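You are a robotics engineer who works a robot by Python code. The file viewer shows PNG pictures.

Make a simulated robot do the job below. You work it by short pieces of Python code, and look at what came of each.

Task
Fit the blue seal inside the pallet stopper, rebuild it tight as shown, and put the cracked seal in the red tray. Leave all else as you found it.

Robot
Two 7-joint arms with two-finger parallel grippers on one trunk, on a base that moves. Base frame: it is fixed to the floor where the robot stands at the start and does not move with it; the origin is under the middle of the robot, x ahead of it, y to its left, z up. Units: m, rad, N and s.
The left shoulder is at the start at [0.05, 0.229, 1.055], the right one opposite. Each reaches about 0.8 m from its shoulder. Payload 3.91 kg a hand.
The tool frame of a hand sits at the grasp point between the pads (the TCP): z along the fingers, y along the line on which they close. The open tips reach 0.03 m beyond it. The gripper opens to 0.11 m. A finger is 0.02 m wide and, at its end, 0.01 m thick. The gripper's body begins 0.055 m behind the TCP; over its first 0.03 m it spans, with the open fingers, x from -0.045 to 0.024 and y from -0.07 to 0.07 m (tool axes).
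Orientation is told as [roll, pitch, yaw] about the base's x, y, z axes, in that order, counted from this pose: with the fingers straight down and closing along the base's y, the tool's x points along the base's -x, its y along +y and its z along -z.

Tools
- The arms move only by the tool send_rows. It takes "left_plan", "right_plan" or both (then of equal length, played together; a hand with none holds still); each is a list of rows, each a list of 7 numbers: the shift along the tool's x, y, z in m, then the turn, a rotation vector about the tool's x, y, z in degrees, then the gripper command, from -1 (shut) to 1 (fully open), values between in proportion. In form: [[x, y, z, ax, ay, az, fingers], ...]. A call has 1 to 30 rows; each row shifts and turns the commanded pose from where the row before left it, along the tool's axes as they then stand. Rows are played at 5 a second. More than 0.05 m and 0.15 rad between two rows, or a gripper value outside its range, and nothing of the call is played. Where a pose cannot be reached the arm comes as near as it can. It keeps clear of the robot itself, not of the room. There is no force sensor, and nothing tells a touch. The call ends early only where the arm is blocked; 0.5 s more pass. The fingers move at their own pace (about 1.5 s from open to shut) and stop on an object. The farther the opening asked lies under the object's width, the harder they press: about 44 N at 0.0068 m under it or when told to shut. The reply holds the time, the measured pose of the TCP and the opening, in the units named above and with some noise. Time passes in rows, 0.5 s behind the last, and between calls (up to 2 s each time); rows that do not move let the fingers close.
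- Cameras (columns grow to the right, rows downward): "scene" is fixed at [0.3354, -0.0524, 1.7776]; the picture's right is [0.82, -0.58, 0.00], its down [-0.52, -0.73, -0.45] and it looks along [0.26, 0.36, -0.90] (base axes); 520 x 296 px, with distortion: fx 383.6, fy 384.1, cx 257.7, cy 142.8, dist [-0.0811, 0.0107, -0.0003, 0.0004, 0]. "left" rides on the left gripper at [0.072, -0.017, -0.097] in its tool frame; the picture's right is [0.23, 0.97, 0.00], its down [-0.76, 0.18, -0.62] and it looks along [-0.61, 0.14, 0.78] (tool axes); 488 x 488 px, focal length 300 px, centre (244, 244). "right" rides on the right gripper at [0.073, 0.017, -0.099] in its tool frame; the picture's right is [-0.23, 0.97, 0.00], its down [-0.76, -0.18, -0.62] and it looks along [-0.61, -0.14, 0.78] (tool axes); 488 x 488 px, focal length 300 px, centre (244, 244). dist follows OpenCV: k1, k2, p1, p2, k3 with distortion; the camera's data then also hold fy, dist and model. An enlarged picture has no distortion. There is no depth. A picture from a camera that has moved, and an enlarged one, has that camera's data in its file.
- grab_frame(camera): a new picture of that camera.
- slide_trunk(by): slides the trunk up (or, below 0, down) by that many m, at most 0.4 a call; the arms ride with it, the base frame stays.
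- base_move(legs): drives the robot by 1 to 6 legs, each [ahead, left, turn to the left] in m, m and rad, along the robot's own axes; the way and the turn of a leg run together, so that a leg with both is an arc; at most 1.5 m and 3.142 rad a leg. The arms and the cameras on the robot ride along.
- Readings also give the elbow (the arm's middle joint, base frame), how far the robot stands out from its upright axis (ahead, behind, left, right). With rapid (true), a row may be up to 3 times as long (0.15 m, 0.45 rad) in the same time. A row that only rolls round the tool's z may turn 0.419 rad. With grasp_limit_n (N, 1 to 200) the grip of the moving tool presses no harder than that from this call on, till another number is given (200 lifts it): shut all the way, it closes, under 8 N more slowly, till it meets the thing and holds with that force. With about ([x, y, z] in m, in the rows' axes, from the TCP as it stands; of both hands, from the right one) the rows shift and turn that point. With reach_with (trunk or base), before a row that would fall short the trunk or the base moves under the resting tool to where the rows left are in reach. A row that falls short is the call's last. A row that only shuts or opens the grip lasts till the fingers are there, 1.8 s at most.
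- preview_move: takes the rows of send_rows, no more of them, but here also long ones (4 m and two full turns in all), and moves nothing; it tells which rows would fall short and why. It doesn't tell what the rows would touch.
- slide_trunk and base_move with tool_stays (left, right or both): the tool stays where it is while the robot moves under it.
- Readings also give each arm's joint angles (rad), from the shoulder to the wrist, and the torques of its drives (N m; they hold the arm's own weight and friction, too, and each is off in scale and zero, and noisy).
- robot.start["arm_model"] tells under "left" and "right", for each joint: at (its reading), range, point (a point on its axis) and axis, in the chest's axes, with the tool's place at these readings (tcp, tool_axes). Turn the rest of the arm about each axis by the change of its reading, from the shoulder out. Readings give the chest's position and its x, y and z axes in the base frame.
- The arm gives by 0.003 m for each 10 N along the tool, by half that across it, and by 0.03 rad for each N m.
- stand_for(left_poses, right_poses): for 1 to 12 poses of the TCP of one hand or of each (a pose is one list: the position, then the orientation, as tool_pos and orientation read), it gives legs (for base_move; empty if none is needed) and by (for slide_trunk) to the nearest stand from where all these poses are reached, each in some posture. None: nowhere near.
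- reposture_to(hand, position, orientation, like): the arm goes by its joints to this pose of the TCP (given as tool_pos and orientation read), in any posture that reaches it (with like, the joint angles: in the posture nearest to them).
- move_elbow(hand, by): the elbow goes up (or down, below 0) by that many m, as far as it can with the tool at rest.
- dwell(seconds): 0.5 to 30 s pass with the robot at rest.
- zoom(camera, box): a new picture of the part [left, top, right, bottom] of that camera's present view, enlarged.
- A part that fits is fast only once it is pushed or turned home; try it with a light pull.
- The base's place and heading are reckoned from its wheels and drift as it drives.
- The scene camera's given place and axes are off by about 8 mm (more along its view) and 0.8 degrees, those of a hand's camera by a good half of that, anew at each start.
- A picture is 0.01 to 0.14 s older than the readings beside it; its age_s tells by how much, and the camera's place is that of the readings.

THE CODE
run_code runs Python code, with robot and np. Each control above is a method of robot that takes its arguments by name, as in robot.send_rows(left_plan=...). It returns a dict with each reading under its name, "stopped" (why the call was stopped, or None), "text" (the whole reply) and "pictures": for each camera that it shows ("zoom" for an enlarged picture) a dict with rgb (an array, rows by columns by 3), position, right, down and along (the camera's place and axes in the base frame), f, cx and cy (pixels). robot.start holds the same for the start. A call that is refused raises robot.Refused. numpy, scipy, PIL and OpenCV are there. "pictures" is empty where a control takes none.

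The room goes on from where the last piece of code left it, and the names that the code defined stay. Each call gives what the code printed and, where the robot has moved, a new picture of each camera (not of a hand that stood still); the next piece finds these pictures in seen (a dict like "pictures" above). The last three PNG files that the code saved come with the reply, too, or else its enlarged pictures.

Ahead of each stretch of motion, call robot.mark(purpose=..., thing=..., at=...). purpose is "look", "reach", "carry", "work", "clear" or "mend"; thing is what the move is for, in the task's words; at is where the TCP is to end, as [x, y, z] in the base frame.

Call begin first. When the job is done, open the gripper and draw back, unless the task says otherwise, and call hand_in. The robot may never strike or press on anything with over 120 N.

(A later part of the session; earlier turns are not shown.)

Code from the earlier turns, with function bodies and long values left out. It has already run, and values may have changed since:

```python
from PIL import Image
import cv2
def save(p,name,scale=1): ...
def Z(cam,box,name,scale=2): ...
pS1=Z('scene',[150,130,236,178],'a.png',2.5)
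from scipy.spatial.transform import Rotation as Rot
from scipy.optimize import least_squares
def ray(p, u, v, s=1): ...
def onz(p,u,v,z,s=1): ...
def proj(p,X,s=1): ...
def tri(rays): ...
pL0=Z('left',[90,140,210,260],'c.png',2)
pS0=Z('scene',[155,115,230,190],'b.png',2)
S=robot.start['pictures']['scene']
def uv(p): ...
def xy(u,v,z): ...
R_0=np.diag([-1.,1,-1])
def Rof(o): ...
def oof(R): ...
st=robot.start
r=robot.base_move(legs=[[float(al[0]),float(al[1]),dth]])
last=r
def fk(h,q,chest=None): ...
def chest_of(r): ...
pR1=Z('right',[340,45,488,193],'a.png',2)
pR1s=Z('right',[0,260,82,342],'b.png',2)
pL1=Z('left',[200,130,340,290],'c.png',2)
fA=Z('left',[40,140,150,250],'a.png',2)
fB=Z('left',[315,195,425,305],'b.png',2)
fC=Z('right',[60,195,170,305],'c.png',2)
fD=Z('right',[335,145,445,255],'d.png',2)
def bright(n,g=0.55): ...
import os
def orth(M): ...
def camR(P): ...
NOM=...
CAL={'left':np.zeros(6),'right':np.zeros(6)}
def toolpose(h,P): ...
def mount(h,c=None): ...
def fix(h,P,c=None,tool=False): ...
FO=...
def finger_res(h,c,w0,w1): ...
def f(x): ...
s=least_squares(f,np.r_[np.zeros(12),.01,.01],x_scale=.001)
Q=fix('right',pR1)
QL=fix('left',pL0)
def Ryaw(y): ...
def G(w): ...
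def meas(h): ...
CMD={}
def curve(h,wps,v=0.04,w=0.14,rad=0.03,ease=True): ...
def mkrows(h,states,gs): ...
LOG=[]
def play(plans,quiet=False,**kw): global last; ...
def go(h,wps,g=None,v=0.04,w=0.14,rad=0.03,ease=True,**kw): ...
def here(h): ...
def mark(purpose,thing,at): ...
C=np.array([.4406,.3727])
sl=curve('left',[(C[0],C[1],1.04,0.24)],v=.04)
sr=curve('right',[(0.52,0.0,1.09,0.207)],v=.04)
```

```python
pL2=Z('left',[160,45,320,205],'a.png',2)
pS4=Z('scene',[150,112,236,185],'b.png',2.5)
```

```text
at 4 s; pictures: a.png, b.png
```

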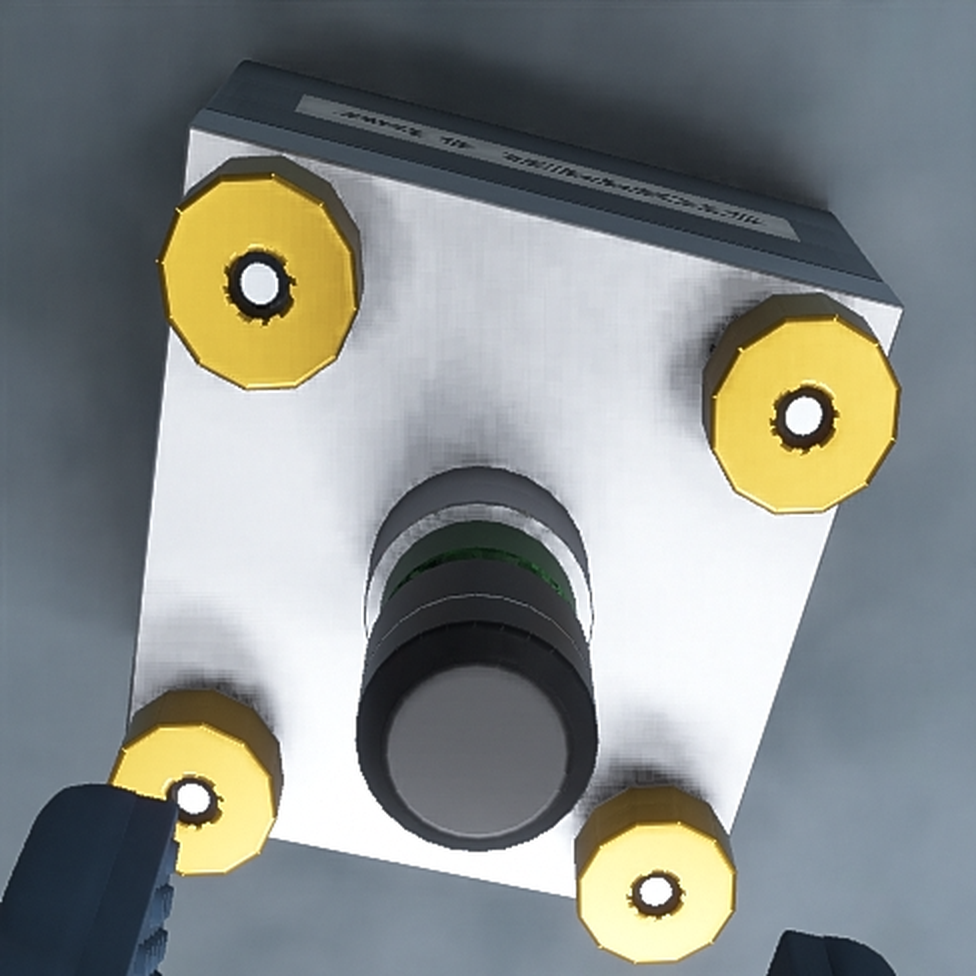

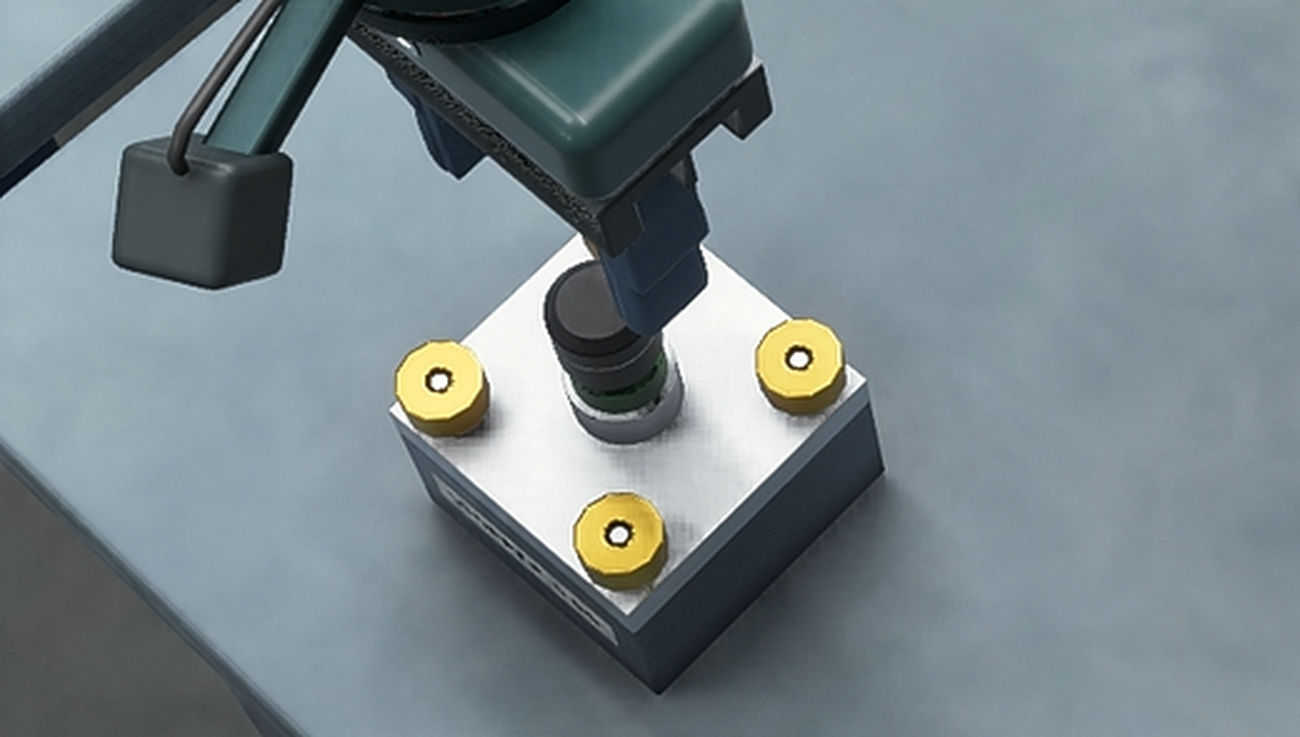

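```python
from PIL import ImageDraw
SG={'NL':(-1,1),'NR':(-1,-1),'FL':(1,1),'FR':(1,-1)}
def mpt(m,name):
    cx,cy,yaw,z0,a,hs,b,hc,hb,hcap=m[:10]
    Rz=Rot.from_euler('z',yaw).as_matrix()
    if name=='cap': return np.array([cx,cy,z0+hcap])
    k,c=name.split();sx,sy=SG[c]
    d,hh={'stud':(a,hs),'cover':(b,hc),'btop':(b,hb),'base':(b,0)}[k]
    return np.array([cx,cy,z0])+Rz@[sx*d,sy*d,hh]
OBS=[('left',pL2,2,{'stud NR':(259.5,283),'stud NL':(804,415),'stud FL':(655.5,891),'stud FR':(194,799),'cover NR':(190,128),'cover NL':(903,307),'btop NR':(204,108),'btop NL':(885,284),'base NR':(243,60),'base NL':(832,213),'cap':(477,752)}),
('right',pR1,2,{'stud NR':(289,421),'stud NL':(833,273),'stud FL':(753,755),'cover NR':(162,329),'cover NL':(877,127),'btop NR':(133,309),'btop NL':(815,113),'base NR':(47,244),'base NL':(646,69),'cap':(686,706)}),
('old',pL0,2,{'stud NL':(604,481),'stud FL':(689,875),'cap':(324,877),'cover NL':(698,346),'btop NL':(717,301),'base NL':(766,165),'cover FL':(790,869),'base FL':(838,655)}),
('scene',pS1,2.5,{'stud NL':(334,305),'stud FL':(604,52),'stud FR':(873,272),'stud NR':(602,534),'cover NL':(261,348),'cover NR':(615,651),'cover FR':(973,303),'btop FR':(979,335),'btop NR':(625,682),'base FR':(1000,436),'base NL':(324,484),'cap':(571,187)})]
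SC=np.zeros(6)
def fixS(P,c=None):
    c=SC if c is None else c;M=Rot.from_rotvec(c[3:6]).as_matrix()@camR(P);Q=dict(P);Q.update(position=P['position']+c[:3],right=M[:,0],down=M[:,1],along=M[:,2]);return Q
def F(h,P): return fixS(P) if h=='scene' else fix(h,P)
def resid(x):
    cl,cr,cs,od,w,m=x[:6],x[6:12],x[12:18],x[18:21],x[21:23],x[23:]
    out=[finger_res('left',cl,*w)/4,finger_res('right',cr,*w)/4,cl[:3]/.005,cl[3:]/.006,cr[:3]/.005,cr[3:]/.006,(w-.01)/.003,cs[:3]/.01,cs[3:]/.015,od/.006]
    for k,P,s,ob in OBS:
        if k=='scene': Q=fixS(P,cs)
        elif k=='old': Q=fixS(fix('left',P,cl),np.r_[od[0],od[1],0,0,0,od[2]])
        else: Q=fix(k,P,cl if k=='left' else cr)
        out.append(((proj(Q,[mpt(m,n) for n in ob],s)-np.array(list(ob.values())))/2.).ravel())
    return np.concatenate(out)
x0=np.r_[CAL['left'],CAL['right'],np.zeros(9),.0096,.0097,.4406,.3727,.24,.86,.03,.069,.041,.055,.047,.107]
s=least_squares(resid,x0,x_scale=.001);X=s.x;sd=np.sqrt(np.diag(np.linalg.inv(s.jac.T@s.jac)))
print('L',X[:6]*1e3,'R',X[6:12]*1e3,'S',X[12:18]*1e3,'od',X[18:21]*1e3);print('m',X[23:],sd[23:]*1e3);print(s.fun.round(1))
CAL['left']=X[:6].copy();CAL['right']=X[6:12].copy();SC=X[12:18].copy();M=X[23:].copy()
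def circ(c,r,z=None,n=48):
    t=np.linspace(0,2*np.pi,n+1);z=c[2] if z is None else z
    return np.c_[c[0]+r*np.cos(t),c[1]+r*np.sin(t),np.full(n+1,z)]
def overlay(Q,curves,name,s=2,gamma=1):
    im=Image.fromarray(((Q['rgb']/255.)**gamma*255).astype(np.uint8));im=im.resize((int(im.width*s),int(im.height*s)),Image.LANCZOS);d=ImageDraw.Draw(im)
    for c in curves:
        p=proj(Q,c,s)
        if len(p)==1: u,v=p[0];d.line([u-5,v,u+5,v],fill='red');d.line([u,v-5,u,v+5],fill='red')
        else:
            for u,v in p: d.ellipse([u-1,v-1,u+1,v+1],fill='red')
    im.save(name)
# radii / heights from the near edge of each round feature in the left start view
Q=fix('right',pR1)
def rz(Qs,pts,c):
    def f(x):
        o=[]
        for Q,s,pp in zip(Qs,[2]*len(Qs),pts):
            for p in pp: o.append((np.linalg.norm(onz(Q,*p,x[1],s)[:2]-c[:2])-x[0])*1e3)
        return o
    r=least_squares(f,[.012,.94],x_scale=.001);return r.x,np.round(r.fun,2)
Q2=fix('left',pL2)
print('cap shoulder',rz([Q2,Q],[[(357,735),(478,621),(598,735),(478,850)],[(551,735),(700,586),(790,665),(630,802)]],M))
print('boss top',rz([Q2,Q],[[(478,502),(366,610),(593,615)],[(422,625),(580,488),(470,696)]],M))
print('boss foot',rz([Q2,Q],[[(478,466),(400,497),(555,500)],[(380,585),(525,456)]],M))
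print('green foot',rz([Q2,Q],[[(478,520),(400,560),(558,562)],[(440,620),(560,503)]],M))
print('green top',rz([Q2,Q],[[(478,547),(400,580)],[(470,640),(580,530)]],M))
print('cap foot',rz([Q2,Q],[[(478,560),(395,595),(563,600)],[(483,670),(610,537)]],M))
print('nut top',rz([Q2,Q],[[(162,264),(245,389),(359,304),(275,173),(183,210)],[(202,446),(245,511),(381,398),(324,328)]],mpt(M,'stud NR')))
```

```text
L [ 7.1914  1.1252 -8.006  -7.4886  0.7386 -2.1931] R [ 0.4719  1.9776 -1.0802  0.7448  1.584  -0.6497] S [  1.4991   0.4372   3.778   -4.441  -10.1003   3.6936] od [0.3598 2.737  0.0287]
m [0.4425 0.3747 0.2487 0.8575 0.0311 0.0695 0.0417 0.0553 0.0426 0.1072] [0.3773 0.2754 2.2238 1.2023 0.1207 0.4324 0.1487 0.4186 0.428  0.5594]
[-0.1 -0.2  0.9 -1.   0.2 -0.  -0.6 -0.1  0.6 -1.  -0.4  0.5  0.2  0.2  0.4 -0.7  0.2  0.8  0.5  0.6 -0.1 -0.2 -0.5  1.5  1.4  0.2 -1.6 -1.2  0.1
 -0.4  0.1  0.4 -0.2  0.1  0.3 -0.1 -0.1 -0.1  0.1  0.   0.4 -0.3 -0.7  0.2  0.1  0.5  0.  -0.  -0.1  0.  -0.2  0.6 -0.2 -0.3 -0.4 -0.3 -0.4 -0.
  0.4 -0.3  0.7 -0.2 -0.5 -0.4  0.2  0.7  0.4  0.3 -0.1  0.2  0.2  0.3 -0.   0.3  0.2  0.6  0.4 -0.2  0.4  0.1 -0.7  0.7 -0.4 -0.1 -0.2 -0.6 -0.4
 -1.2  0.6  0.9 -0.2 -0.7  0.2  1.1  0.6  0.3 -0.1 -0.8 -0.5 -0.5  0.1 -0.3 -0.1 -0.5 -0.1  0.4  0.1  0.5  0.3 -0.4 -0.4  0.6 -0.1 -0.4 -0.1  0.4
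  1.2 -0.8 -0.2 -0.4 -0.1  1.1  0.2  0.   1.1 -0.  -1.1 -1.1 -0.9]
cap shoulder (array([0.013 , 0.9617]), array([-0.11, -0.09, -0.12,  0.07,  0.11,  0.08, -0.02,  0.07]))
boss top (array([0.0138, 0.9268]), array([ 0.03, -0.07,  0.06,  0.04, -0.09,  0.02]))
boss foot (array([0.0137, 0.9127]), array([-0.04,  0.24, -0.24,  0.03, -0.  ]))
green foot (array([0.0118, 0.927 ]), array([ 0.03, -0.01, -0.06, -0.12,  0.16]))
green top (array([0.0122, 0.9373]), array([-0.07,  0.05,  0.09, -0.07]))
cap foot (array([0.0124, 0.9419]), array([-0.13,  0.1 , -0.06,  0.06,  0.03]))
nut top (array([0.0107, 0.9276]), array([-0.29,  0.25,  0.19,  0.17, -0.43, -0.04,  0.21, -0.12,  0.04]))
at 4 s; pictures: none, as the robot has not moved
```

```python
C=M[:2].copy();YAW=M[2];ZT=M[3]
def T(h,x,y,z,yaw,v=None):
    e=BIAS[h];a=(x-e[0],y-e[1],z-e[2],yaw)
    return a if v is None else a+(v,)
BIAS={'left':CMD['left']['err'][:3].copy(),'right':CMD['right']['err'][:3].copy()}
def grip(h,w,**kw):
    return play({h:([here(h)],G(w))},**kw)
mark('reach','black cap',[*C,.976])
go('left',[T('left',*C,1.01,YAW,.03),T('left',*C,.976,YAW,.018)],g=G(.04),rad=.01)
print(last['text'].split('left joints')[1][:60])
pL3=Z('left',[150,60,330,240],'a.png',2)
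Q=fix('left',pL3);overlay(Q,[circ(C,.013,.9617)]+[[mpt(M,'stud '+k)] for k in SG],'a.png')
```

```text
left t=5.2 p=[0.4427 0.3737 0.9742] yaw=0.249 err_mm=[ 1.0163 -0.4779 -1.1043] err_rad=[ 0.003  -0.0016 -0.0014] open=0.0404 q=[-0.731, 2.463, 0.918, 1.984, 2.135, -1.304, 1.056] tq=[12.63, 3.24, 3.12, -1.95, 0.0, -0.04, 0.08]
 allow a turn about the tool's z of: [4.189, -1.92]
trunk tr
at 5 s; pictures: scene, left, a.png
```

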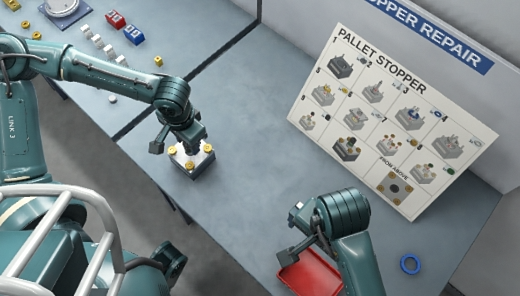

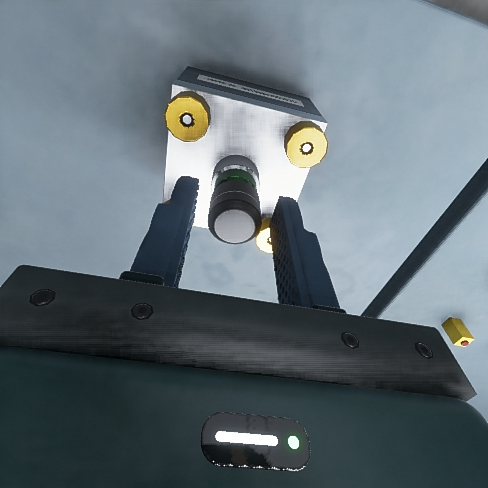

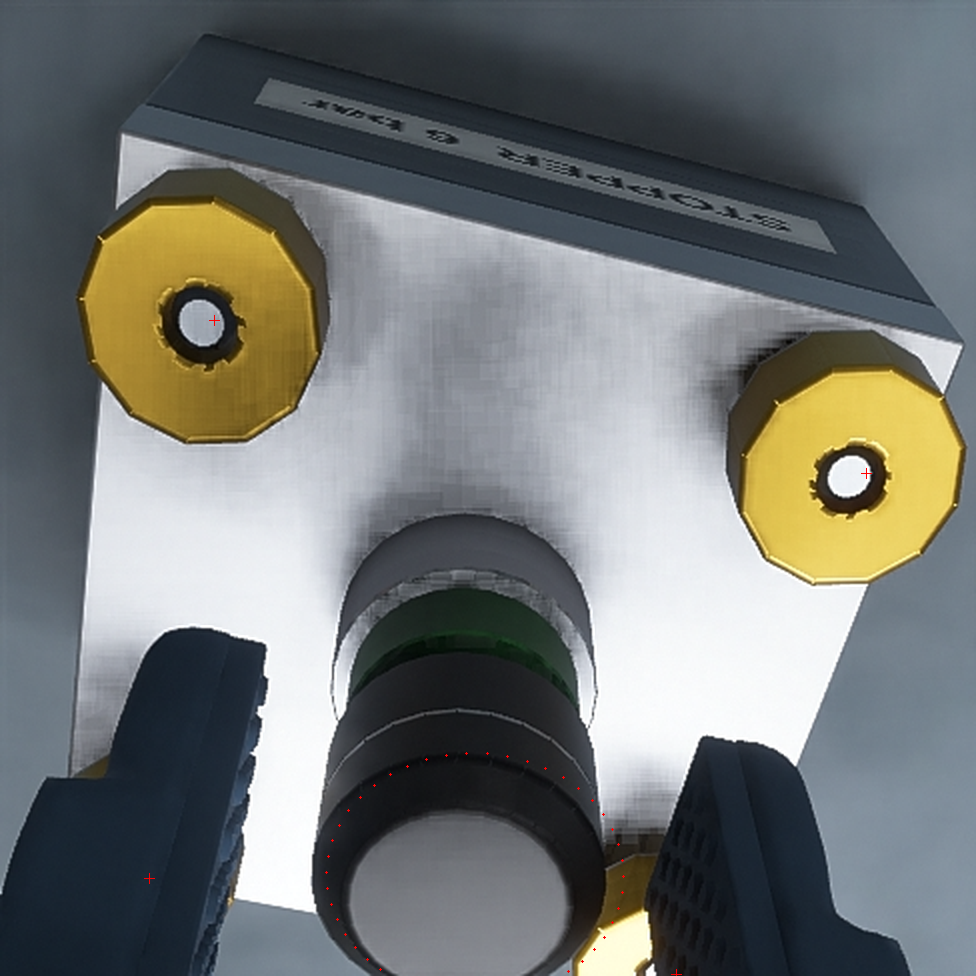

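```python
ch=(np.array([.09,.1237,1.055]),Rot.from_euler('z',.2072).as_matrix())
for h,t,p,R,pm,Rm,q,tq in LOG:
    pf,Rf,_=fk(h,q,ch);print(h,t,'cam',p,oof(R),'fk',pf,oof(Rf),'read',pm,oof(Rm))
print('fk at stand',fk('left',r['left_joint angles'],ch)[0],oof(fk('left',r['left_joint angles'],ch)[1]))
for P in (pL1,pL2,pL3,last['pictures']['left'],seen['left']): print(P['position'],P['along'],P['age_s'],toolpose('left',P)[0])
P=Z('left',[150,60,330,240],'a.png',2);print(P['position'],P['along'],P['age_s'])
Q=fix('left',P);overlay(Q,[circ(C,.013,.9617)]+[[mpt(M,'stud '+k)] for k in SG],'a.png')
print(last['text'])
```

```text
left 4.1 cam [0.4414 0.3732 1.0407] [ 0.0033 -0.0024  0.2394] fk [0.4421 0.3729 1.0407] [ 0.0031 -0.0024  0.2411] read [0.4422 0.3735 1.0401] [ 0.002 -0.001  0.242]
right 4.1 cam [0.5189 0.0011 1.0888] [ 0.0002 -0.0009  0.2073] fk [0.5193 0.0011 1.0889] [-0.0007  0.0016  0.2074] read [0.5188 0.0009 1.088 ] [0.001 0.    0.207]
left 5.2 cam [0.4427 0.3737 0.9742] [ 0.003  -0.0016  0.2473] fk [0.442  0.3739 0.975 ] [ 0.0011 -0.0011  0.2495] read [0.4425 0.3748 0.9756] [ 0.002 -0.001  0.25 ]
fk at stand [0.3094 0.6296 1.0833] [-0.0011 -0.0009  0.2065]
Traceback (most recent call last):
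  File "code16", line 6, in <module>
    for P in (pL1,pL2,pL3,last['pictures']['left'],seen['left']): print(P['position'],P['along'],P['age_s'],toolpose('left',P)[0])
                          ~~~~~~~~~~~~~~~~^^^^^^^^
KeyError: 'left'
at 5 s; pictures: none, as the robot has not moved
```

```python
CH=(np.array([.09,.1237,1.055]),Rot.from_euler('z',.207).as_matrix())
def tp(h,rr=None):
    rr=last if rr is None else rr
    p,R,_=fk(h,rr[h+'_joint angles'],CH);return p,orth(R)
def toolpose(h,P): return P['tp']
def Z(cam,box,name=None,scale=2):
    p=robot.zoom(camera=cam,box=[int(round(b)) for b in box])['pictures']['zoom'];p=dict(p)
    if cam!='scene': p['tp']=tp(cam)
    if name: save(p,name,scale)
    return p
def pic(h):
    p=dict(robot.grab_frame(camera=h)['pictures'][h])
    if h!='scene': p['tp']=tp(h)
    return p
def fkq(h,q,ch=CH):
    p,R,_=fk(h,q,ch);return p,orth(R)
pL2['tp']=fkq('left',LOG[0][6]);pL3['tp']=tp('left');pR1['tp']=tp('right',r);pR1s['tp']=tp('right',r)
pL0['tp']=fkq('left',st['left_joint angles'],(np.array([0,0,1.055]),np.eye(3)))
def play(plans,quiet=False,**kw):
    global last
    n=max(len(s) for s,_ in plans.values());full={}
    for h,(s,g) in plans.items():
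        g=[CMD[h]['g']]*len(s) if g is None else ([g]*len(s) if np.isscalar(g) else list(g))
        s=list(s)+[s[-1]]*(n-len(s));g=g+[g[-1]]*(n-len(g));full[h]=(s,g)
    for k in range(0,n,30):
        args={h+'_plan':mkrows(h,s[k:k+30],g[k:k+30]) for h,(s,g) in full.items()}
        last=robot.send_rows(**args,**kw)
        for h,(s,g) in full.items():
            e=s[k:k+30][-1];CMD[h].update(p=e[:3].copy(),yaw=float(e[3]),g=g[k:k+30][-1])
        if last['stopped']: print('STOPPED',last['stopped'],last['text']);break
    for h in plans:
        p,R=tp(h);o=oof(R);ey=(o[2]-CMD[h]['yaw']+np.pi)%(2*np.pi)-np.pi
        CMD[h]['err']=np.r_[p-CMD[h]['p'],o[0],o[1],ey]
        LOG.append((h,last['time_s'],p,R,np.array(last[h+'_tool_pos']),Rof(last[h+'_orientation']),last[h+'_joint angles'],last[h+'_joint torques'],last['chest position']))
        dz=last['chest position'][2]-CH[0][2]
        if abs(dz)>.0025 or np.linalg.norm(p-last[h+'_tool_pos'])>.004: print('!! chest/FK',last['chest position'],last[h+'_tool_pos'])
        if not quiet: print(f"{h} t={last['time_s']} p={p} yaw={CMD[h]['yaw']:.3f} err_mm={((p-CMD[h]['p'])*1000).round(1)} mrad={(np.r_[o[:2],ey]*1e3).round(1)} open={last[h+'_opening']} q7={last[h+'_joint angles'][6]} tq={last[h+'_joint torques']}")
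    return last
OBS.append(('left',pL3,2,{'stud NR':(202,322),'stud NL':(850,477),'cover NR':(121,133),'cover NL':(964,343),'btop NR':(146,104),'btop NL':(934,305),'base NR':(204,34),'base NL':(864,206),'cap':(460,903)}))
def refit():
    global X,SC,M,C,YAW,ZT
    s=least_squares(resid,X,x_scale=.001,loss='soft_l1');X=s.x;sd=np.sqrt(np.diag(np.linalg.inv(s.jac.T@s.jac)))
    print('L',X[:6]*1e3,'R',X[6:12]*1e3,'S',X[12:18]*1e3,'od',X[18:21]*1e3);print('m',X[23:],sd[23:]*1e3,'rms',np.sqrt(np.mean(s.fun**2)),'max',abs(s.fun).max())
    CAL['left']=X[:6].copy();CAL['right']=X[6:12].copy();SC=X[12:18].copy();M=X[23:].copy();C=M[:2].copy();YAW=M[2];ZT=M[3]
    return s
s=refit();print(s.fun[-18:].round(1));print(tp('left')[0],CMD['left'])
```

```text
L [ 6.7152  1.825  -8.5335 -4.3447  5.242   0.4909] R [ 0.3549  1.8275 -1.1073  2.2529  4.0649 -3.732 ] S [ 2.6488  2.2878  4.5137 -7.1562 -9.214   4.1263] od [1.5431 2.8422 1.5993]
m [0.4426 0.3738 0.2491 0.8575 0.031  0.07   0.0417 0.0557 0.0429 0.1079] [0.3654 0.2263 2.4051 1.0229 0.1179 0.4447 0.142  0.4422 0.4876 0.5524] rms 0.7708338961900324 max 3.0297198574438227
[ 0.6  1.   0.3 -0.3  0.9  0.5  0.3  1.   0.1  1.7  1.7  1.5  1.5  2.5  0.7  2.4 -0.2 -0.2]
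[0.442  0.3739 0.975 ] {'p': array([0.4417, 0.3742, 0.9753]), 'yaw': 0.24866637456441457, 'g': -0.2727272727272727, 'err': array([ 0.001 , -0.0005, -0.0011,  0.003 , -0.0016, -0.0014])}
at 5 s; pictures: none, as the robot has not moved
```

```python
BIAS['left']=np.array([.0003,-.0003,-.0003])
mark('work','black cap',[*C,.98])
grip('left',0.0)
s0=Z('scene',[150,112,236,185]);l0=Z('left',[150,60,330,240])
go('left',[here('left')+[0,0,.004,0]],v=.002)
s1=Z('scene',[150,112,236,185],'b.png',2);l1=Z('left',[150,60,330,240],'a.png',2)
Q=fix('left',l1);overlay(Q,[[mpt(M,'stud '+k)] for k in SG]+[[mpt(M,'base NR')],[mpt(M,'base NL')]],'a.png')
```

```text
left t=6.0 p=[0.4416 0.3742 0.9754] yaw=0.249 err_mm=[-0.1 -0.   0.1] mrad=[3.2 0.2 0.9] open=0.0251 q7=1.056 tq=[11.79, 3.48, 3.17, -2.13, -0.08, -0.09, 0.01]
left t=6.9 p=[0.4417 0.3745 0.9771] yaw=0.249 err_mm=[ 0.   0.2 -2.2] mrad=[1.  1.1 0.6] open=0.0251 q7=1.052 tq=[14.45, 3.07, 4.01, -2.8, -0.36, -0.25, 0.05]
at 7 s; pictures: scene, left, b.png, a.png
```

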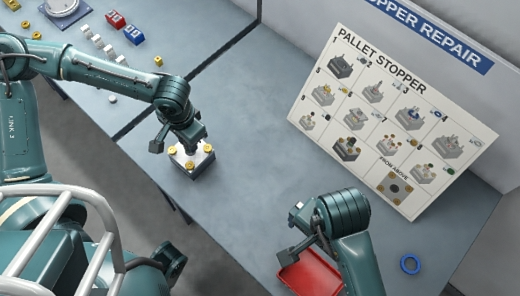

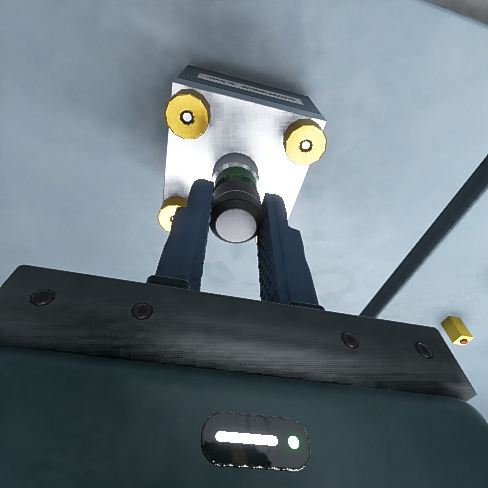

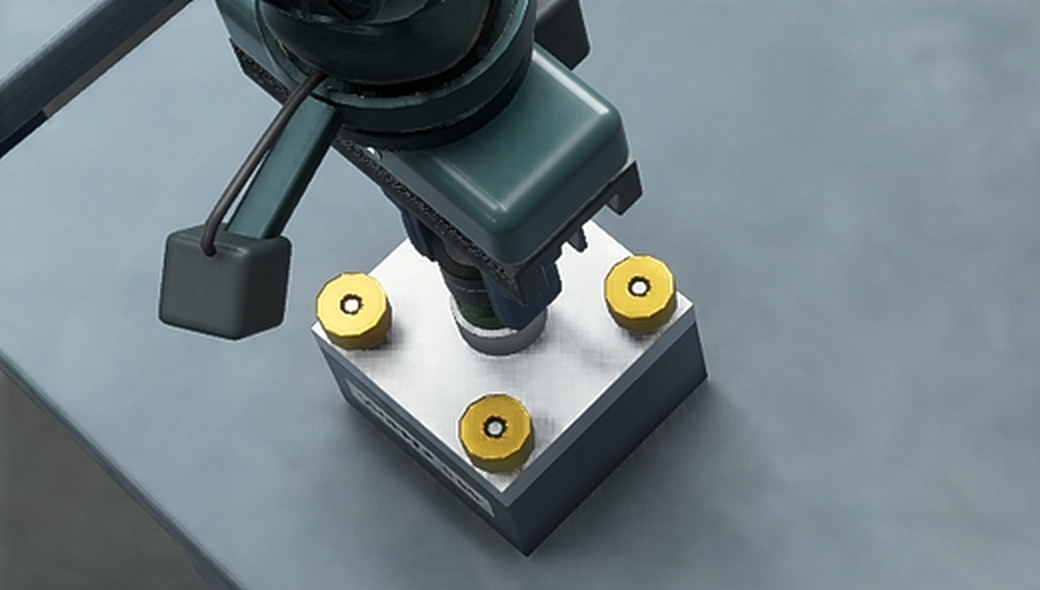

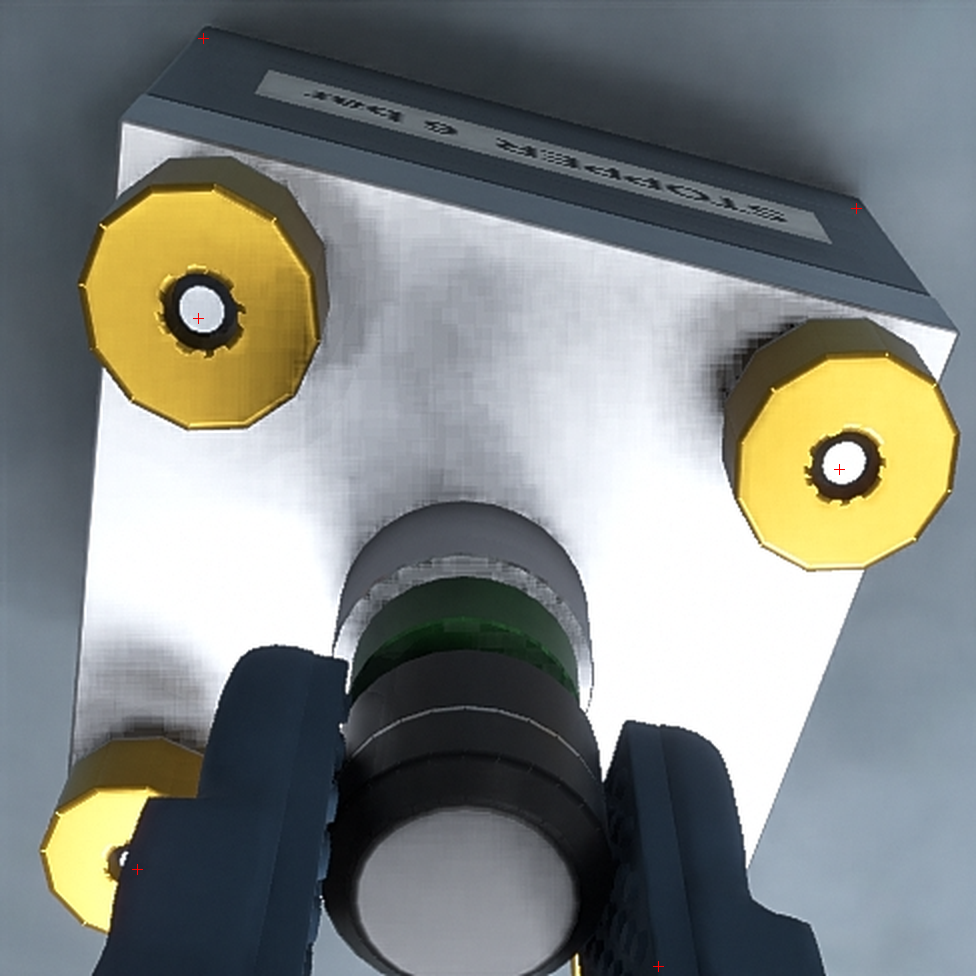

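```python
def blobs(P,pts,s=1,rad=14):
    """sub-pixel centres of white stud tops near predicted pixels (native px)"""
    a=P['rgb'].astype(float);out=[]
    for u,v in pts:
        u0,v0=int(u-rad),int(v-rad)
        if u0<0 or v0<0 or u0+2*rad>=a.shape[1] or v0+2*rad>=a.shape[0]: out.append([np.nan]*2);continue
        w=a[v0:v0+2*rad+1,u0:u0+2*rad+1,2];m=(w>(w.max()+w.min())/2+10).astype(np.uint8)
        n,lab,stt,cen=cv2.connectedComponentsWithStats(m)
        if n<2: out.append([np.nan]*2);continue
        d=[np.hypot(*(cen[i]-rad))+(100 if stt[i,4]<6 else 0) for i in range(1,n)];i=1+int(np.argmin(d));out.append(cen[i]+[u0+.5,v0+.5])
    return np.array(out)
def sstuds(P): return blobs(P,proj(fixS(P),[mpt(M,'stud '+k) for k in('NL','NR','FR')]),rad=9)
print(sstuds(pS4).ravel(),sstuds(s0).ravel(),sstuds(s1).ravel(),sep='\n')
go('left',[here('left')+[0,0,.004,0]],v=.002)
s2=Z('scene',[150,112,236,185],'b.png',2);l2=Z('left',[150,60,330,240],'a.png',2);print(sstuds(s2).ravel())
Q=fix('left',l2);overlay(Q,[[mpt(M,'stud '+k)] for k in SG]+[[mpt(M,'base NR')],[mpt(M,'base NL')]],'a.png')
```

```text
[175.3775 152.8083 247.6389 214.1111 319.6389 144.1111]
[175.7333 152.8    247.6875 214.125  319.7424 143.9242]
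[175.7333 152.8    247.5    214.1471 319.6471 143.9706]
left t=7.8 p=[0.4418 0.3745 0.9799] yaw=0.249 err_mm=[ 0.1  0.3 -3.4] mrad=[ 3.5  0.6 -0.4] open=0.0251 q7=1.049 tq=[15.65, 1.62, 4.91, -3.83, -0.22, -0.21, -0.01]
[175.2419 151.1129 246.9194 212.2419 319.0714 142.1571]
at 8 s; pictures: scene, left, b.png, a.png
```

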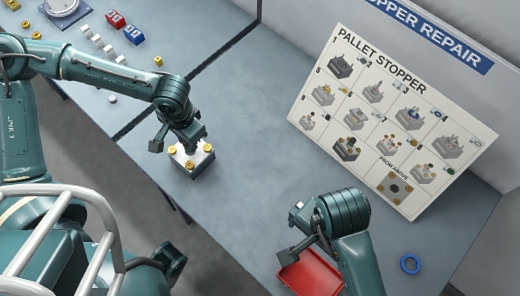

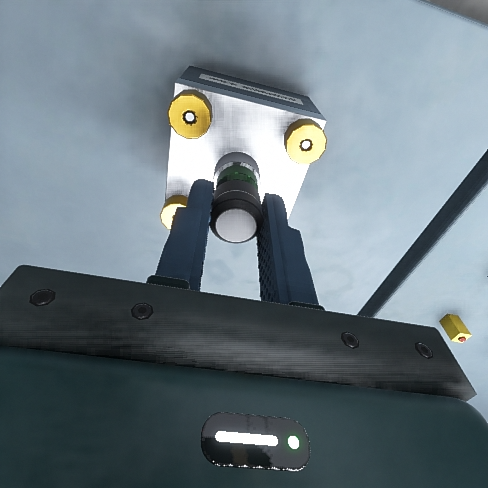

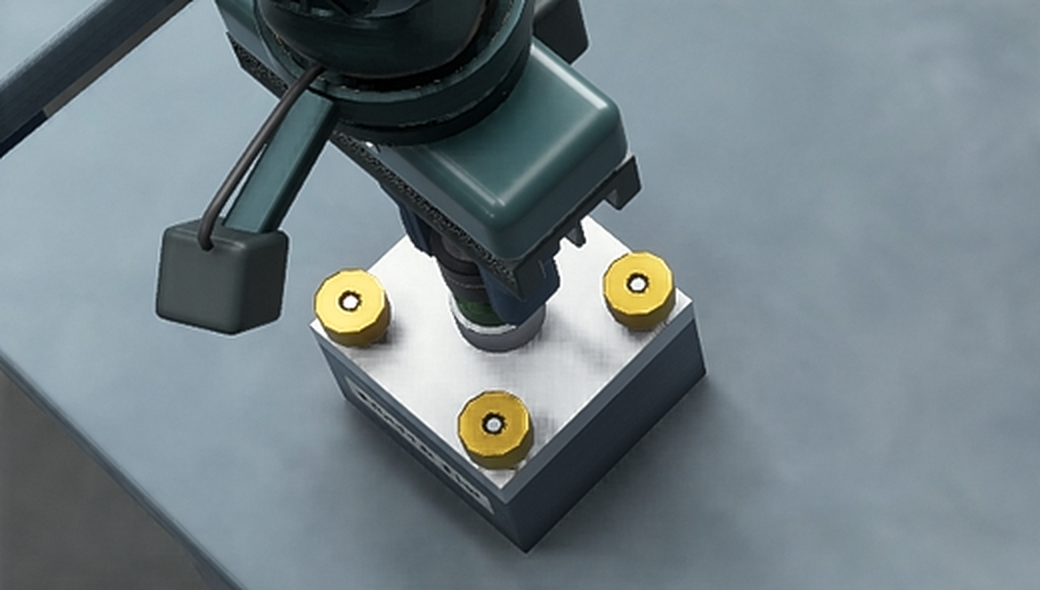

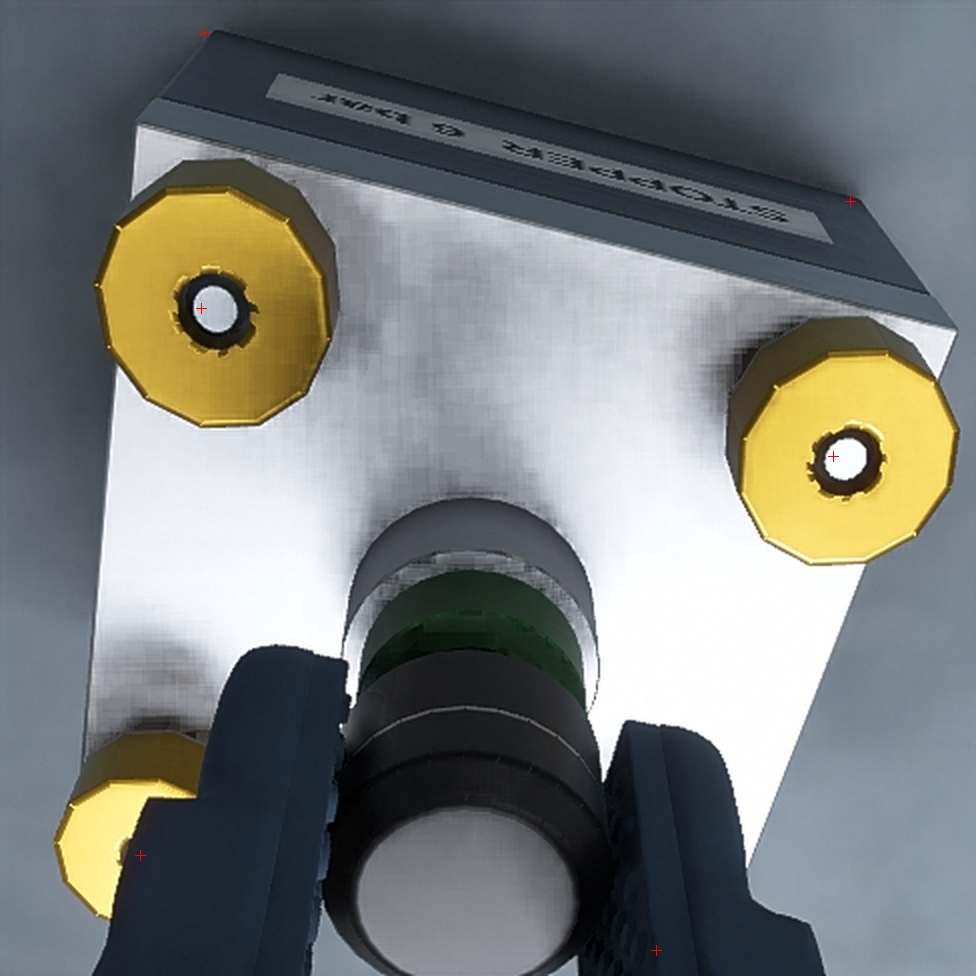

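```python
hL=Z('scene',[125,70,235,160],'a.png',2.5);hR=Z('scene',[265,185,385,290],'b.png',2.5)
def toolbox(h,x0,x1,y0,y1,z0,z1,pose=None):
    p,R=tp(h) if pose is None else pose;c=[]
    P8=np.array([[x,y,z] for x in(x0,x1) for y in(y0,y1) for z in(z0,z1)])
    for i in range(8):
        for j in range(i):
            if np.sum(P8[i]!=P8[j])==1: c.append(p+np.linspace(P8[i],P8[j],14)@R.T)
    return c
for h,P,n in(('left',hL,'a.png'),('right',hR,'b.png')):
    p,R=tp(h);overlay(fixS(P),toolbox(h,-.045,.024,-.07,.07,-.085,-.055)+[[p+R@mount(h)[0]]],n,2.5,.7)
e=[uv(onz(fixS(S),*a,ZT)) for a in[(123,150),(200,228),(260,288),(287,118),(412,221)]];print(np.array(e),uv(np.r_[C,ZT]))
```

```text
[[ 0.3948  0.4386  0.8575]
 [ 0.3964  0.1351  0.8575]
 [ 0.3966 -0.066   0.8575]
 [ 0.7736  0.1879  0.8575]
 [ 0.7709 -0.2334  0.8575]] [0.5072 0.2798 0.8575]
at 8 s; pictures: a.png, b.png
```

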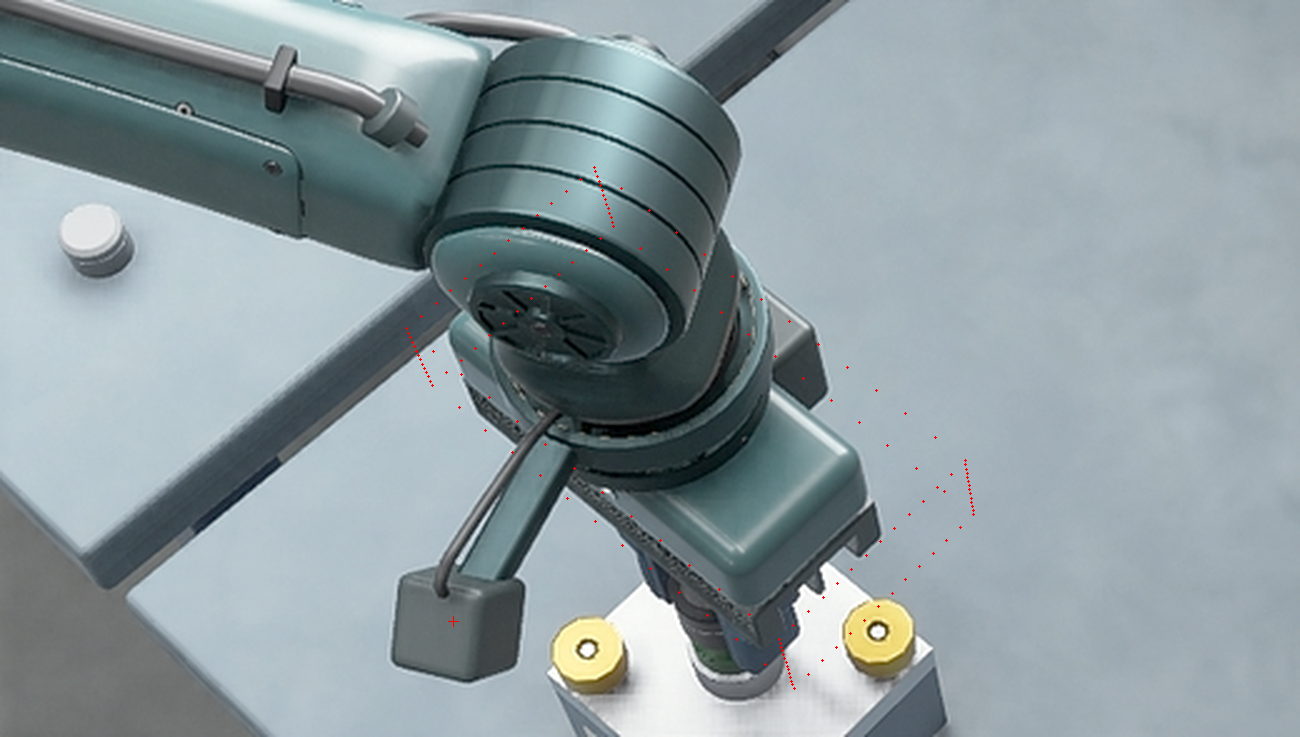

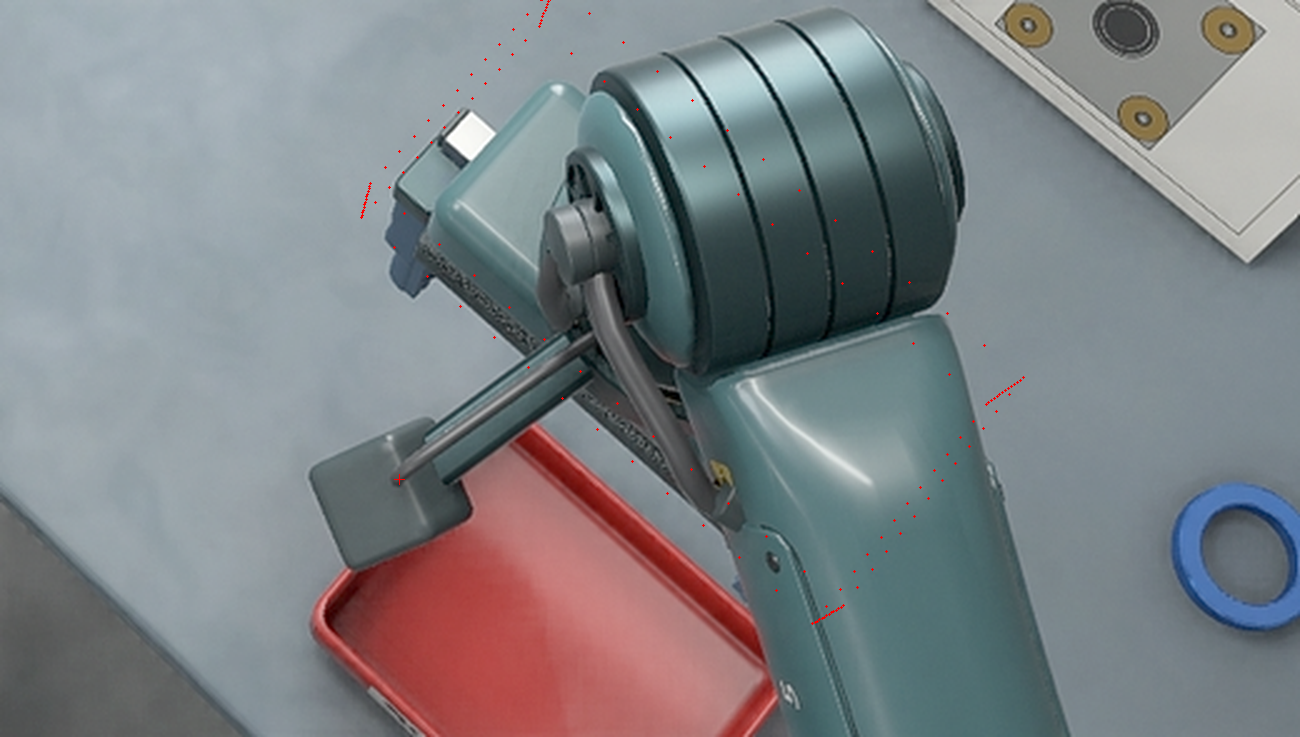

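```python
def Rst(s): return Rot.from_euler('xyz',[s[5],s[4],s[3]]).as_matrix()@R_0
for h in CMD: CMD[h]['s']=np.r_[CMD[h]['p'],CMD[h]['yaw'],0,0]
def here(h): return CMD[h]['s'].copy()
def W(x,y,z,yaw,tilt=0,roll=0,v=None): return (np.array([x,y,z,yaw,tilt,roll],float),v)
def curve(h,wps,v=0.04,w=0.14,rad=0.03,ease=True,start=None):
    wps=[a if isinstance(a,tuple) else (np.array(a,float),None) for a in wps]
    P=[here(h) if start is None else np.array(start,float)]+[a[0] for a in wps];vs=[v if a[1] is None else a[1] for a in wps]
    pts=[P[0]];sp=[]
    for i in range(1,len(P)):
        if i<len(P)-1 and rad>0:
            l1=np.linalg.norm((P[i]-P[i-1])[:3]);l2=np.linalg.norm((P[i+1]-P[i])[:3]);c=min(rad,.5*l1,.5*l2)
            if c>1e-4:
                A=P[i]+(P[i-1]-P[i])*c/l1;B=P[i]+(P[i+1]-P[i])*c/l2
                pts.append(A);sp.append(vs[i-1])
                for t in np.linspace(0,1,9)[1:]:
                    pts.append((1-t)**2*A+2*t*(1-t)*P[i]+t*t*B);sp.append(vs[i-1]*(1-t)+vs[i]*t)
                continue
        pts.append(P[i]);sp.append(vs[i-1])
    pts=np.array(pts);d=np.diff(pts,axis=0)
    dt=np.maximum(np.maximum(np.linalg.norm(d[:,:3],axis=1)/np.array(sp),np.linalg.norm(d[:,3:],axis=1)/w),1e-6)
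    T_=np.r_[0,np.cumsum(dt)];N=max(1,int(np.ceil(T_[-1]+(1 if ease and T_[-1]>2 else 0)-1e-6)))
    wt=np.ones(N)
    if ease and T_[-1]>2: wt[0]=wt[-1]=.5
    s=np.cumsum(wt)/wt.sum()*T_[-1]
    return [np.array([np.interp(x,T_,pts[:,k]) for k in range(6)]) for x in s]
def mkrows(h,states,gs):
    a=here(h);rows=[]
    if np.isscalar(gs): gs=[gs]*len(states)
    for s,g in zip(states,gs):
        Ra=Rst(a);d=Ra.T@(s[:3]-a[:3]);rv=np.degrees(Rot.from_matrix(Ra.T@Rst(s)).as_rotvec())
        rows.append([float(0 if abs(x)<1e-9 else x) for x in(*d,*rv)]+[float(g)]);a=s
    return rows
def play(plans,quiet=False,**kw):
    global last
    n=max(len(s) for s,_ in plans.values());full={}
    for h,(s,g) in plans.items():
        g=[CMD[h]['g']]*len(s) if g is None else ([g]*len(s) if np.isscalar(g) else list(g))
        s=list(s)+[s[-1]]*(n-len(s));g=g+[g[-1]]*(n-len(g));full[h]=(s,g)
    for k in range(0,n,30):
        args={h+'_plan':mkrows(h,s[k:k+30],g[k:k+30]) for h,(s,g) in full.items()}
        last=robot.send_rows(**args,**kw)
        for h,(s,g) in full.items(): CMD[h].update(s=s[k:k+30][-1].copy(),g=g[k:k+30][-1])
        if last['stopped']: print('STOPPED',last['stopped'],last['text']);break
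    for h in plans: report(h,quiet)
    return last
def report(h,quiet=False):
    p,R=tp(h);s=CMD[h]['s'];er=Rot.from_matrix(R@Rst(s).T).as_rotvec();CMD[h]['err']=np.r_[p-s[:3],er]
    LOG.append((h,last['time_s'],p,R,np.array(last[h+'_tool_pos']),Rof(last[h+'_orientation']),last[h+'_joint angles'],last[h+'_joint torques'],last['chest position']))
    if abs(last['chest position'][2]-CH[0][2])>.0025 or np.linalg.norm(p-last[h+'_tool_pos'])>.004: print('!! chest/FK',last['chest position'],last[h+'_tool_pos'])
    if not quiet: print(f"{h} t={last['time_s']} p={p} yaw={s[3]:.3f} err_mm={((p-s[:3])*1000).round(1)} mrad={(er*1e3).round(1)} open={last[h+'_opening']} q7={last[h+'_joint angles'][6]} tq={last[h+'_joint torques']}")
def B(a,b,z):
    "stopper frame: a ahead, b left, z absolute"
    return np.array([C[0]+a*np.cos(YAW)-b*np.sin(YAW),C[1]+a*np.sin(YAW)+b*np.cos(YAW),z])
C=C+np.array([.0002,.0011])
TILT=np.radians(73);HY=YAW-np.pi/2;HZ=ZT+.0325
hold=W(*B(0,-.0417-.007,HZ),HY,TILT);pre=W(*B(0,-.0417-.05,HZ+.013),HY,TILT)
sr=curve('right',[W(*B(0,-.17,HZ+.075),HY+.1,TILT-.15),pre],rad=.05)
sr2=curve('right',[hold],start=sr[-1],v=.02);print(len(sr),len(sr2))
print(robot.preview_move(right_plan=mkrows('right',sr+sr2,1))['text'])
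for k in('NR','FR'):
    n=mpt(M,'stud '+k)
    R_=[sr[len(sr)//2],sr[-1],hold[0]];L_=[here('left')]*3
    L_+=[np.array([n[0],n[1],.946,y,0,0]) for y in [0,-1,-2,-3]+list(np.arange(-3,2.0,.3))]
    R_+=[hold[0]]*(len(L_)-3)
    print(k,robot.preview_move(left_plan=mkrows('left',L_,G(.03)),right_plan=mkrows('right',R_,G(.08)))['text'])
```

```text
17 4
every row is in reach
NR every row is in reach
FR every row is in reach
at 8 s; pictures: scene
```

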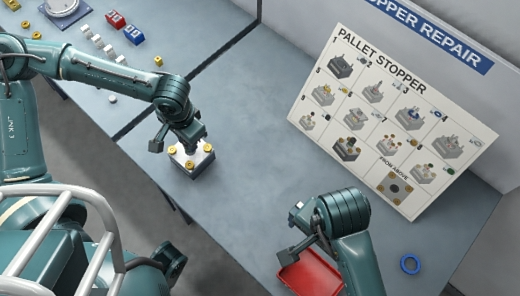

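```python
mid=W(*B(0,-.135,HZ+.045),HY,TILT)
sr=curve('right',[W(*B(0,-.20,HZ+.10),HY+.25,TILT-.25),mid],rad=.05)
sl=curve('left',[here('left')-[0,0,.003,0,0,0]],v=.001)
mark('reach','body of the pallet stopper',mid[0])
play({'left':(sl,None),'right':(sr,1.0)});print(last['right_elbow'],last['right_joint angles'])
pR2=Z('right',[130,0,370,240],'a.png',2)
overlay(fix('right',pR2),[[mpt(M,a+' '+k)] for k in SG for a in('stud','base','cover')],'a.png')
```

```text
left t=11.5 p=[0.4424 0.3743 0.9801] yaw=0.249 err_mm=[ 0.7  0.1 -0.2] mrad=[ 1.5 -0.4 -1.6] open=0.0251 q7=1.047 tq=[12.26, 3.13, 3.61, -2.43, -0.11, 0.05, 0.04]
right t=11.5 p=[0.4763 0.2452 0.9351] yaw=-1.322 err_mm=[0.2 1.1 0.1] mrad=[ 3.3  0.9 -6.2] open=0.1101 q7=-1.22 tq=[12.78, 0.98, 5.95, 0.96, 0.07, -0.43, -0.01]
[0.4646, -0.2222, 1.0372] [1.506, 0.714, -1.707, 1.95, -0.543, 0.379, -1.22]
at 11 s; pictures: scene, right, a.png
```

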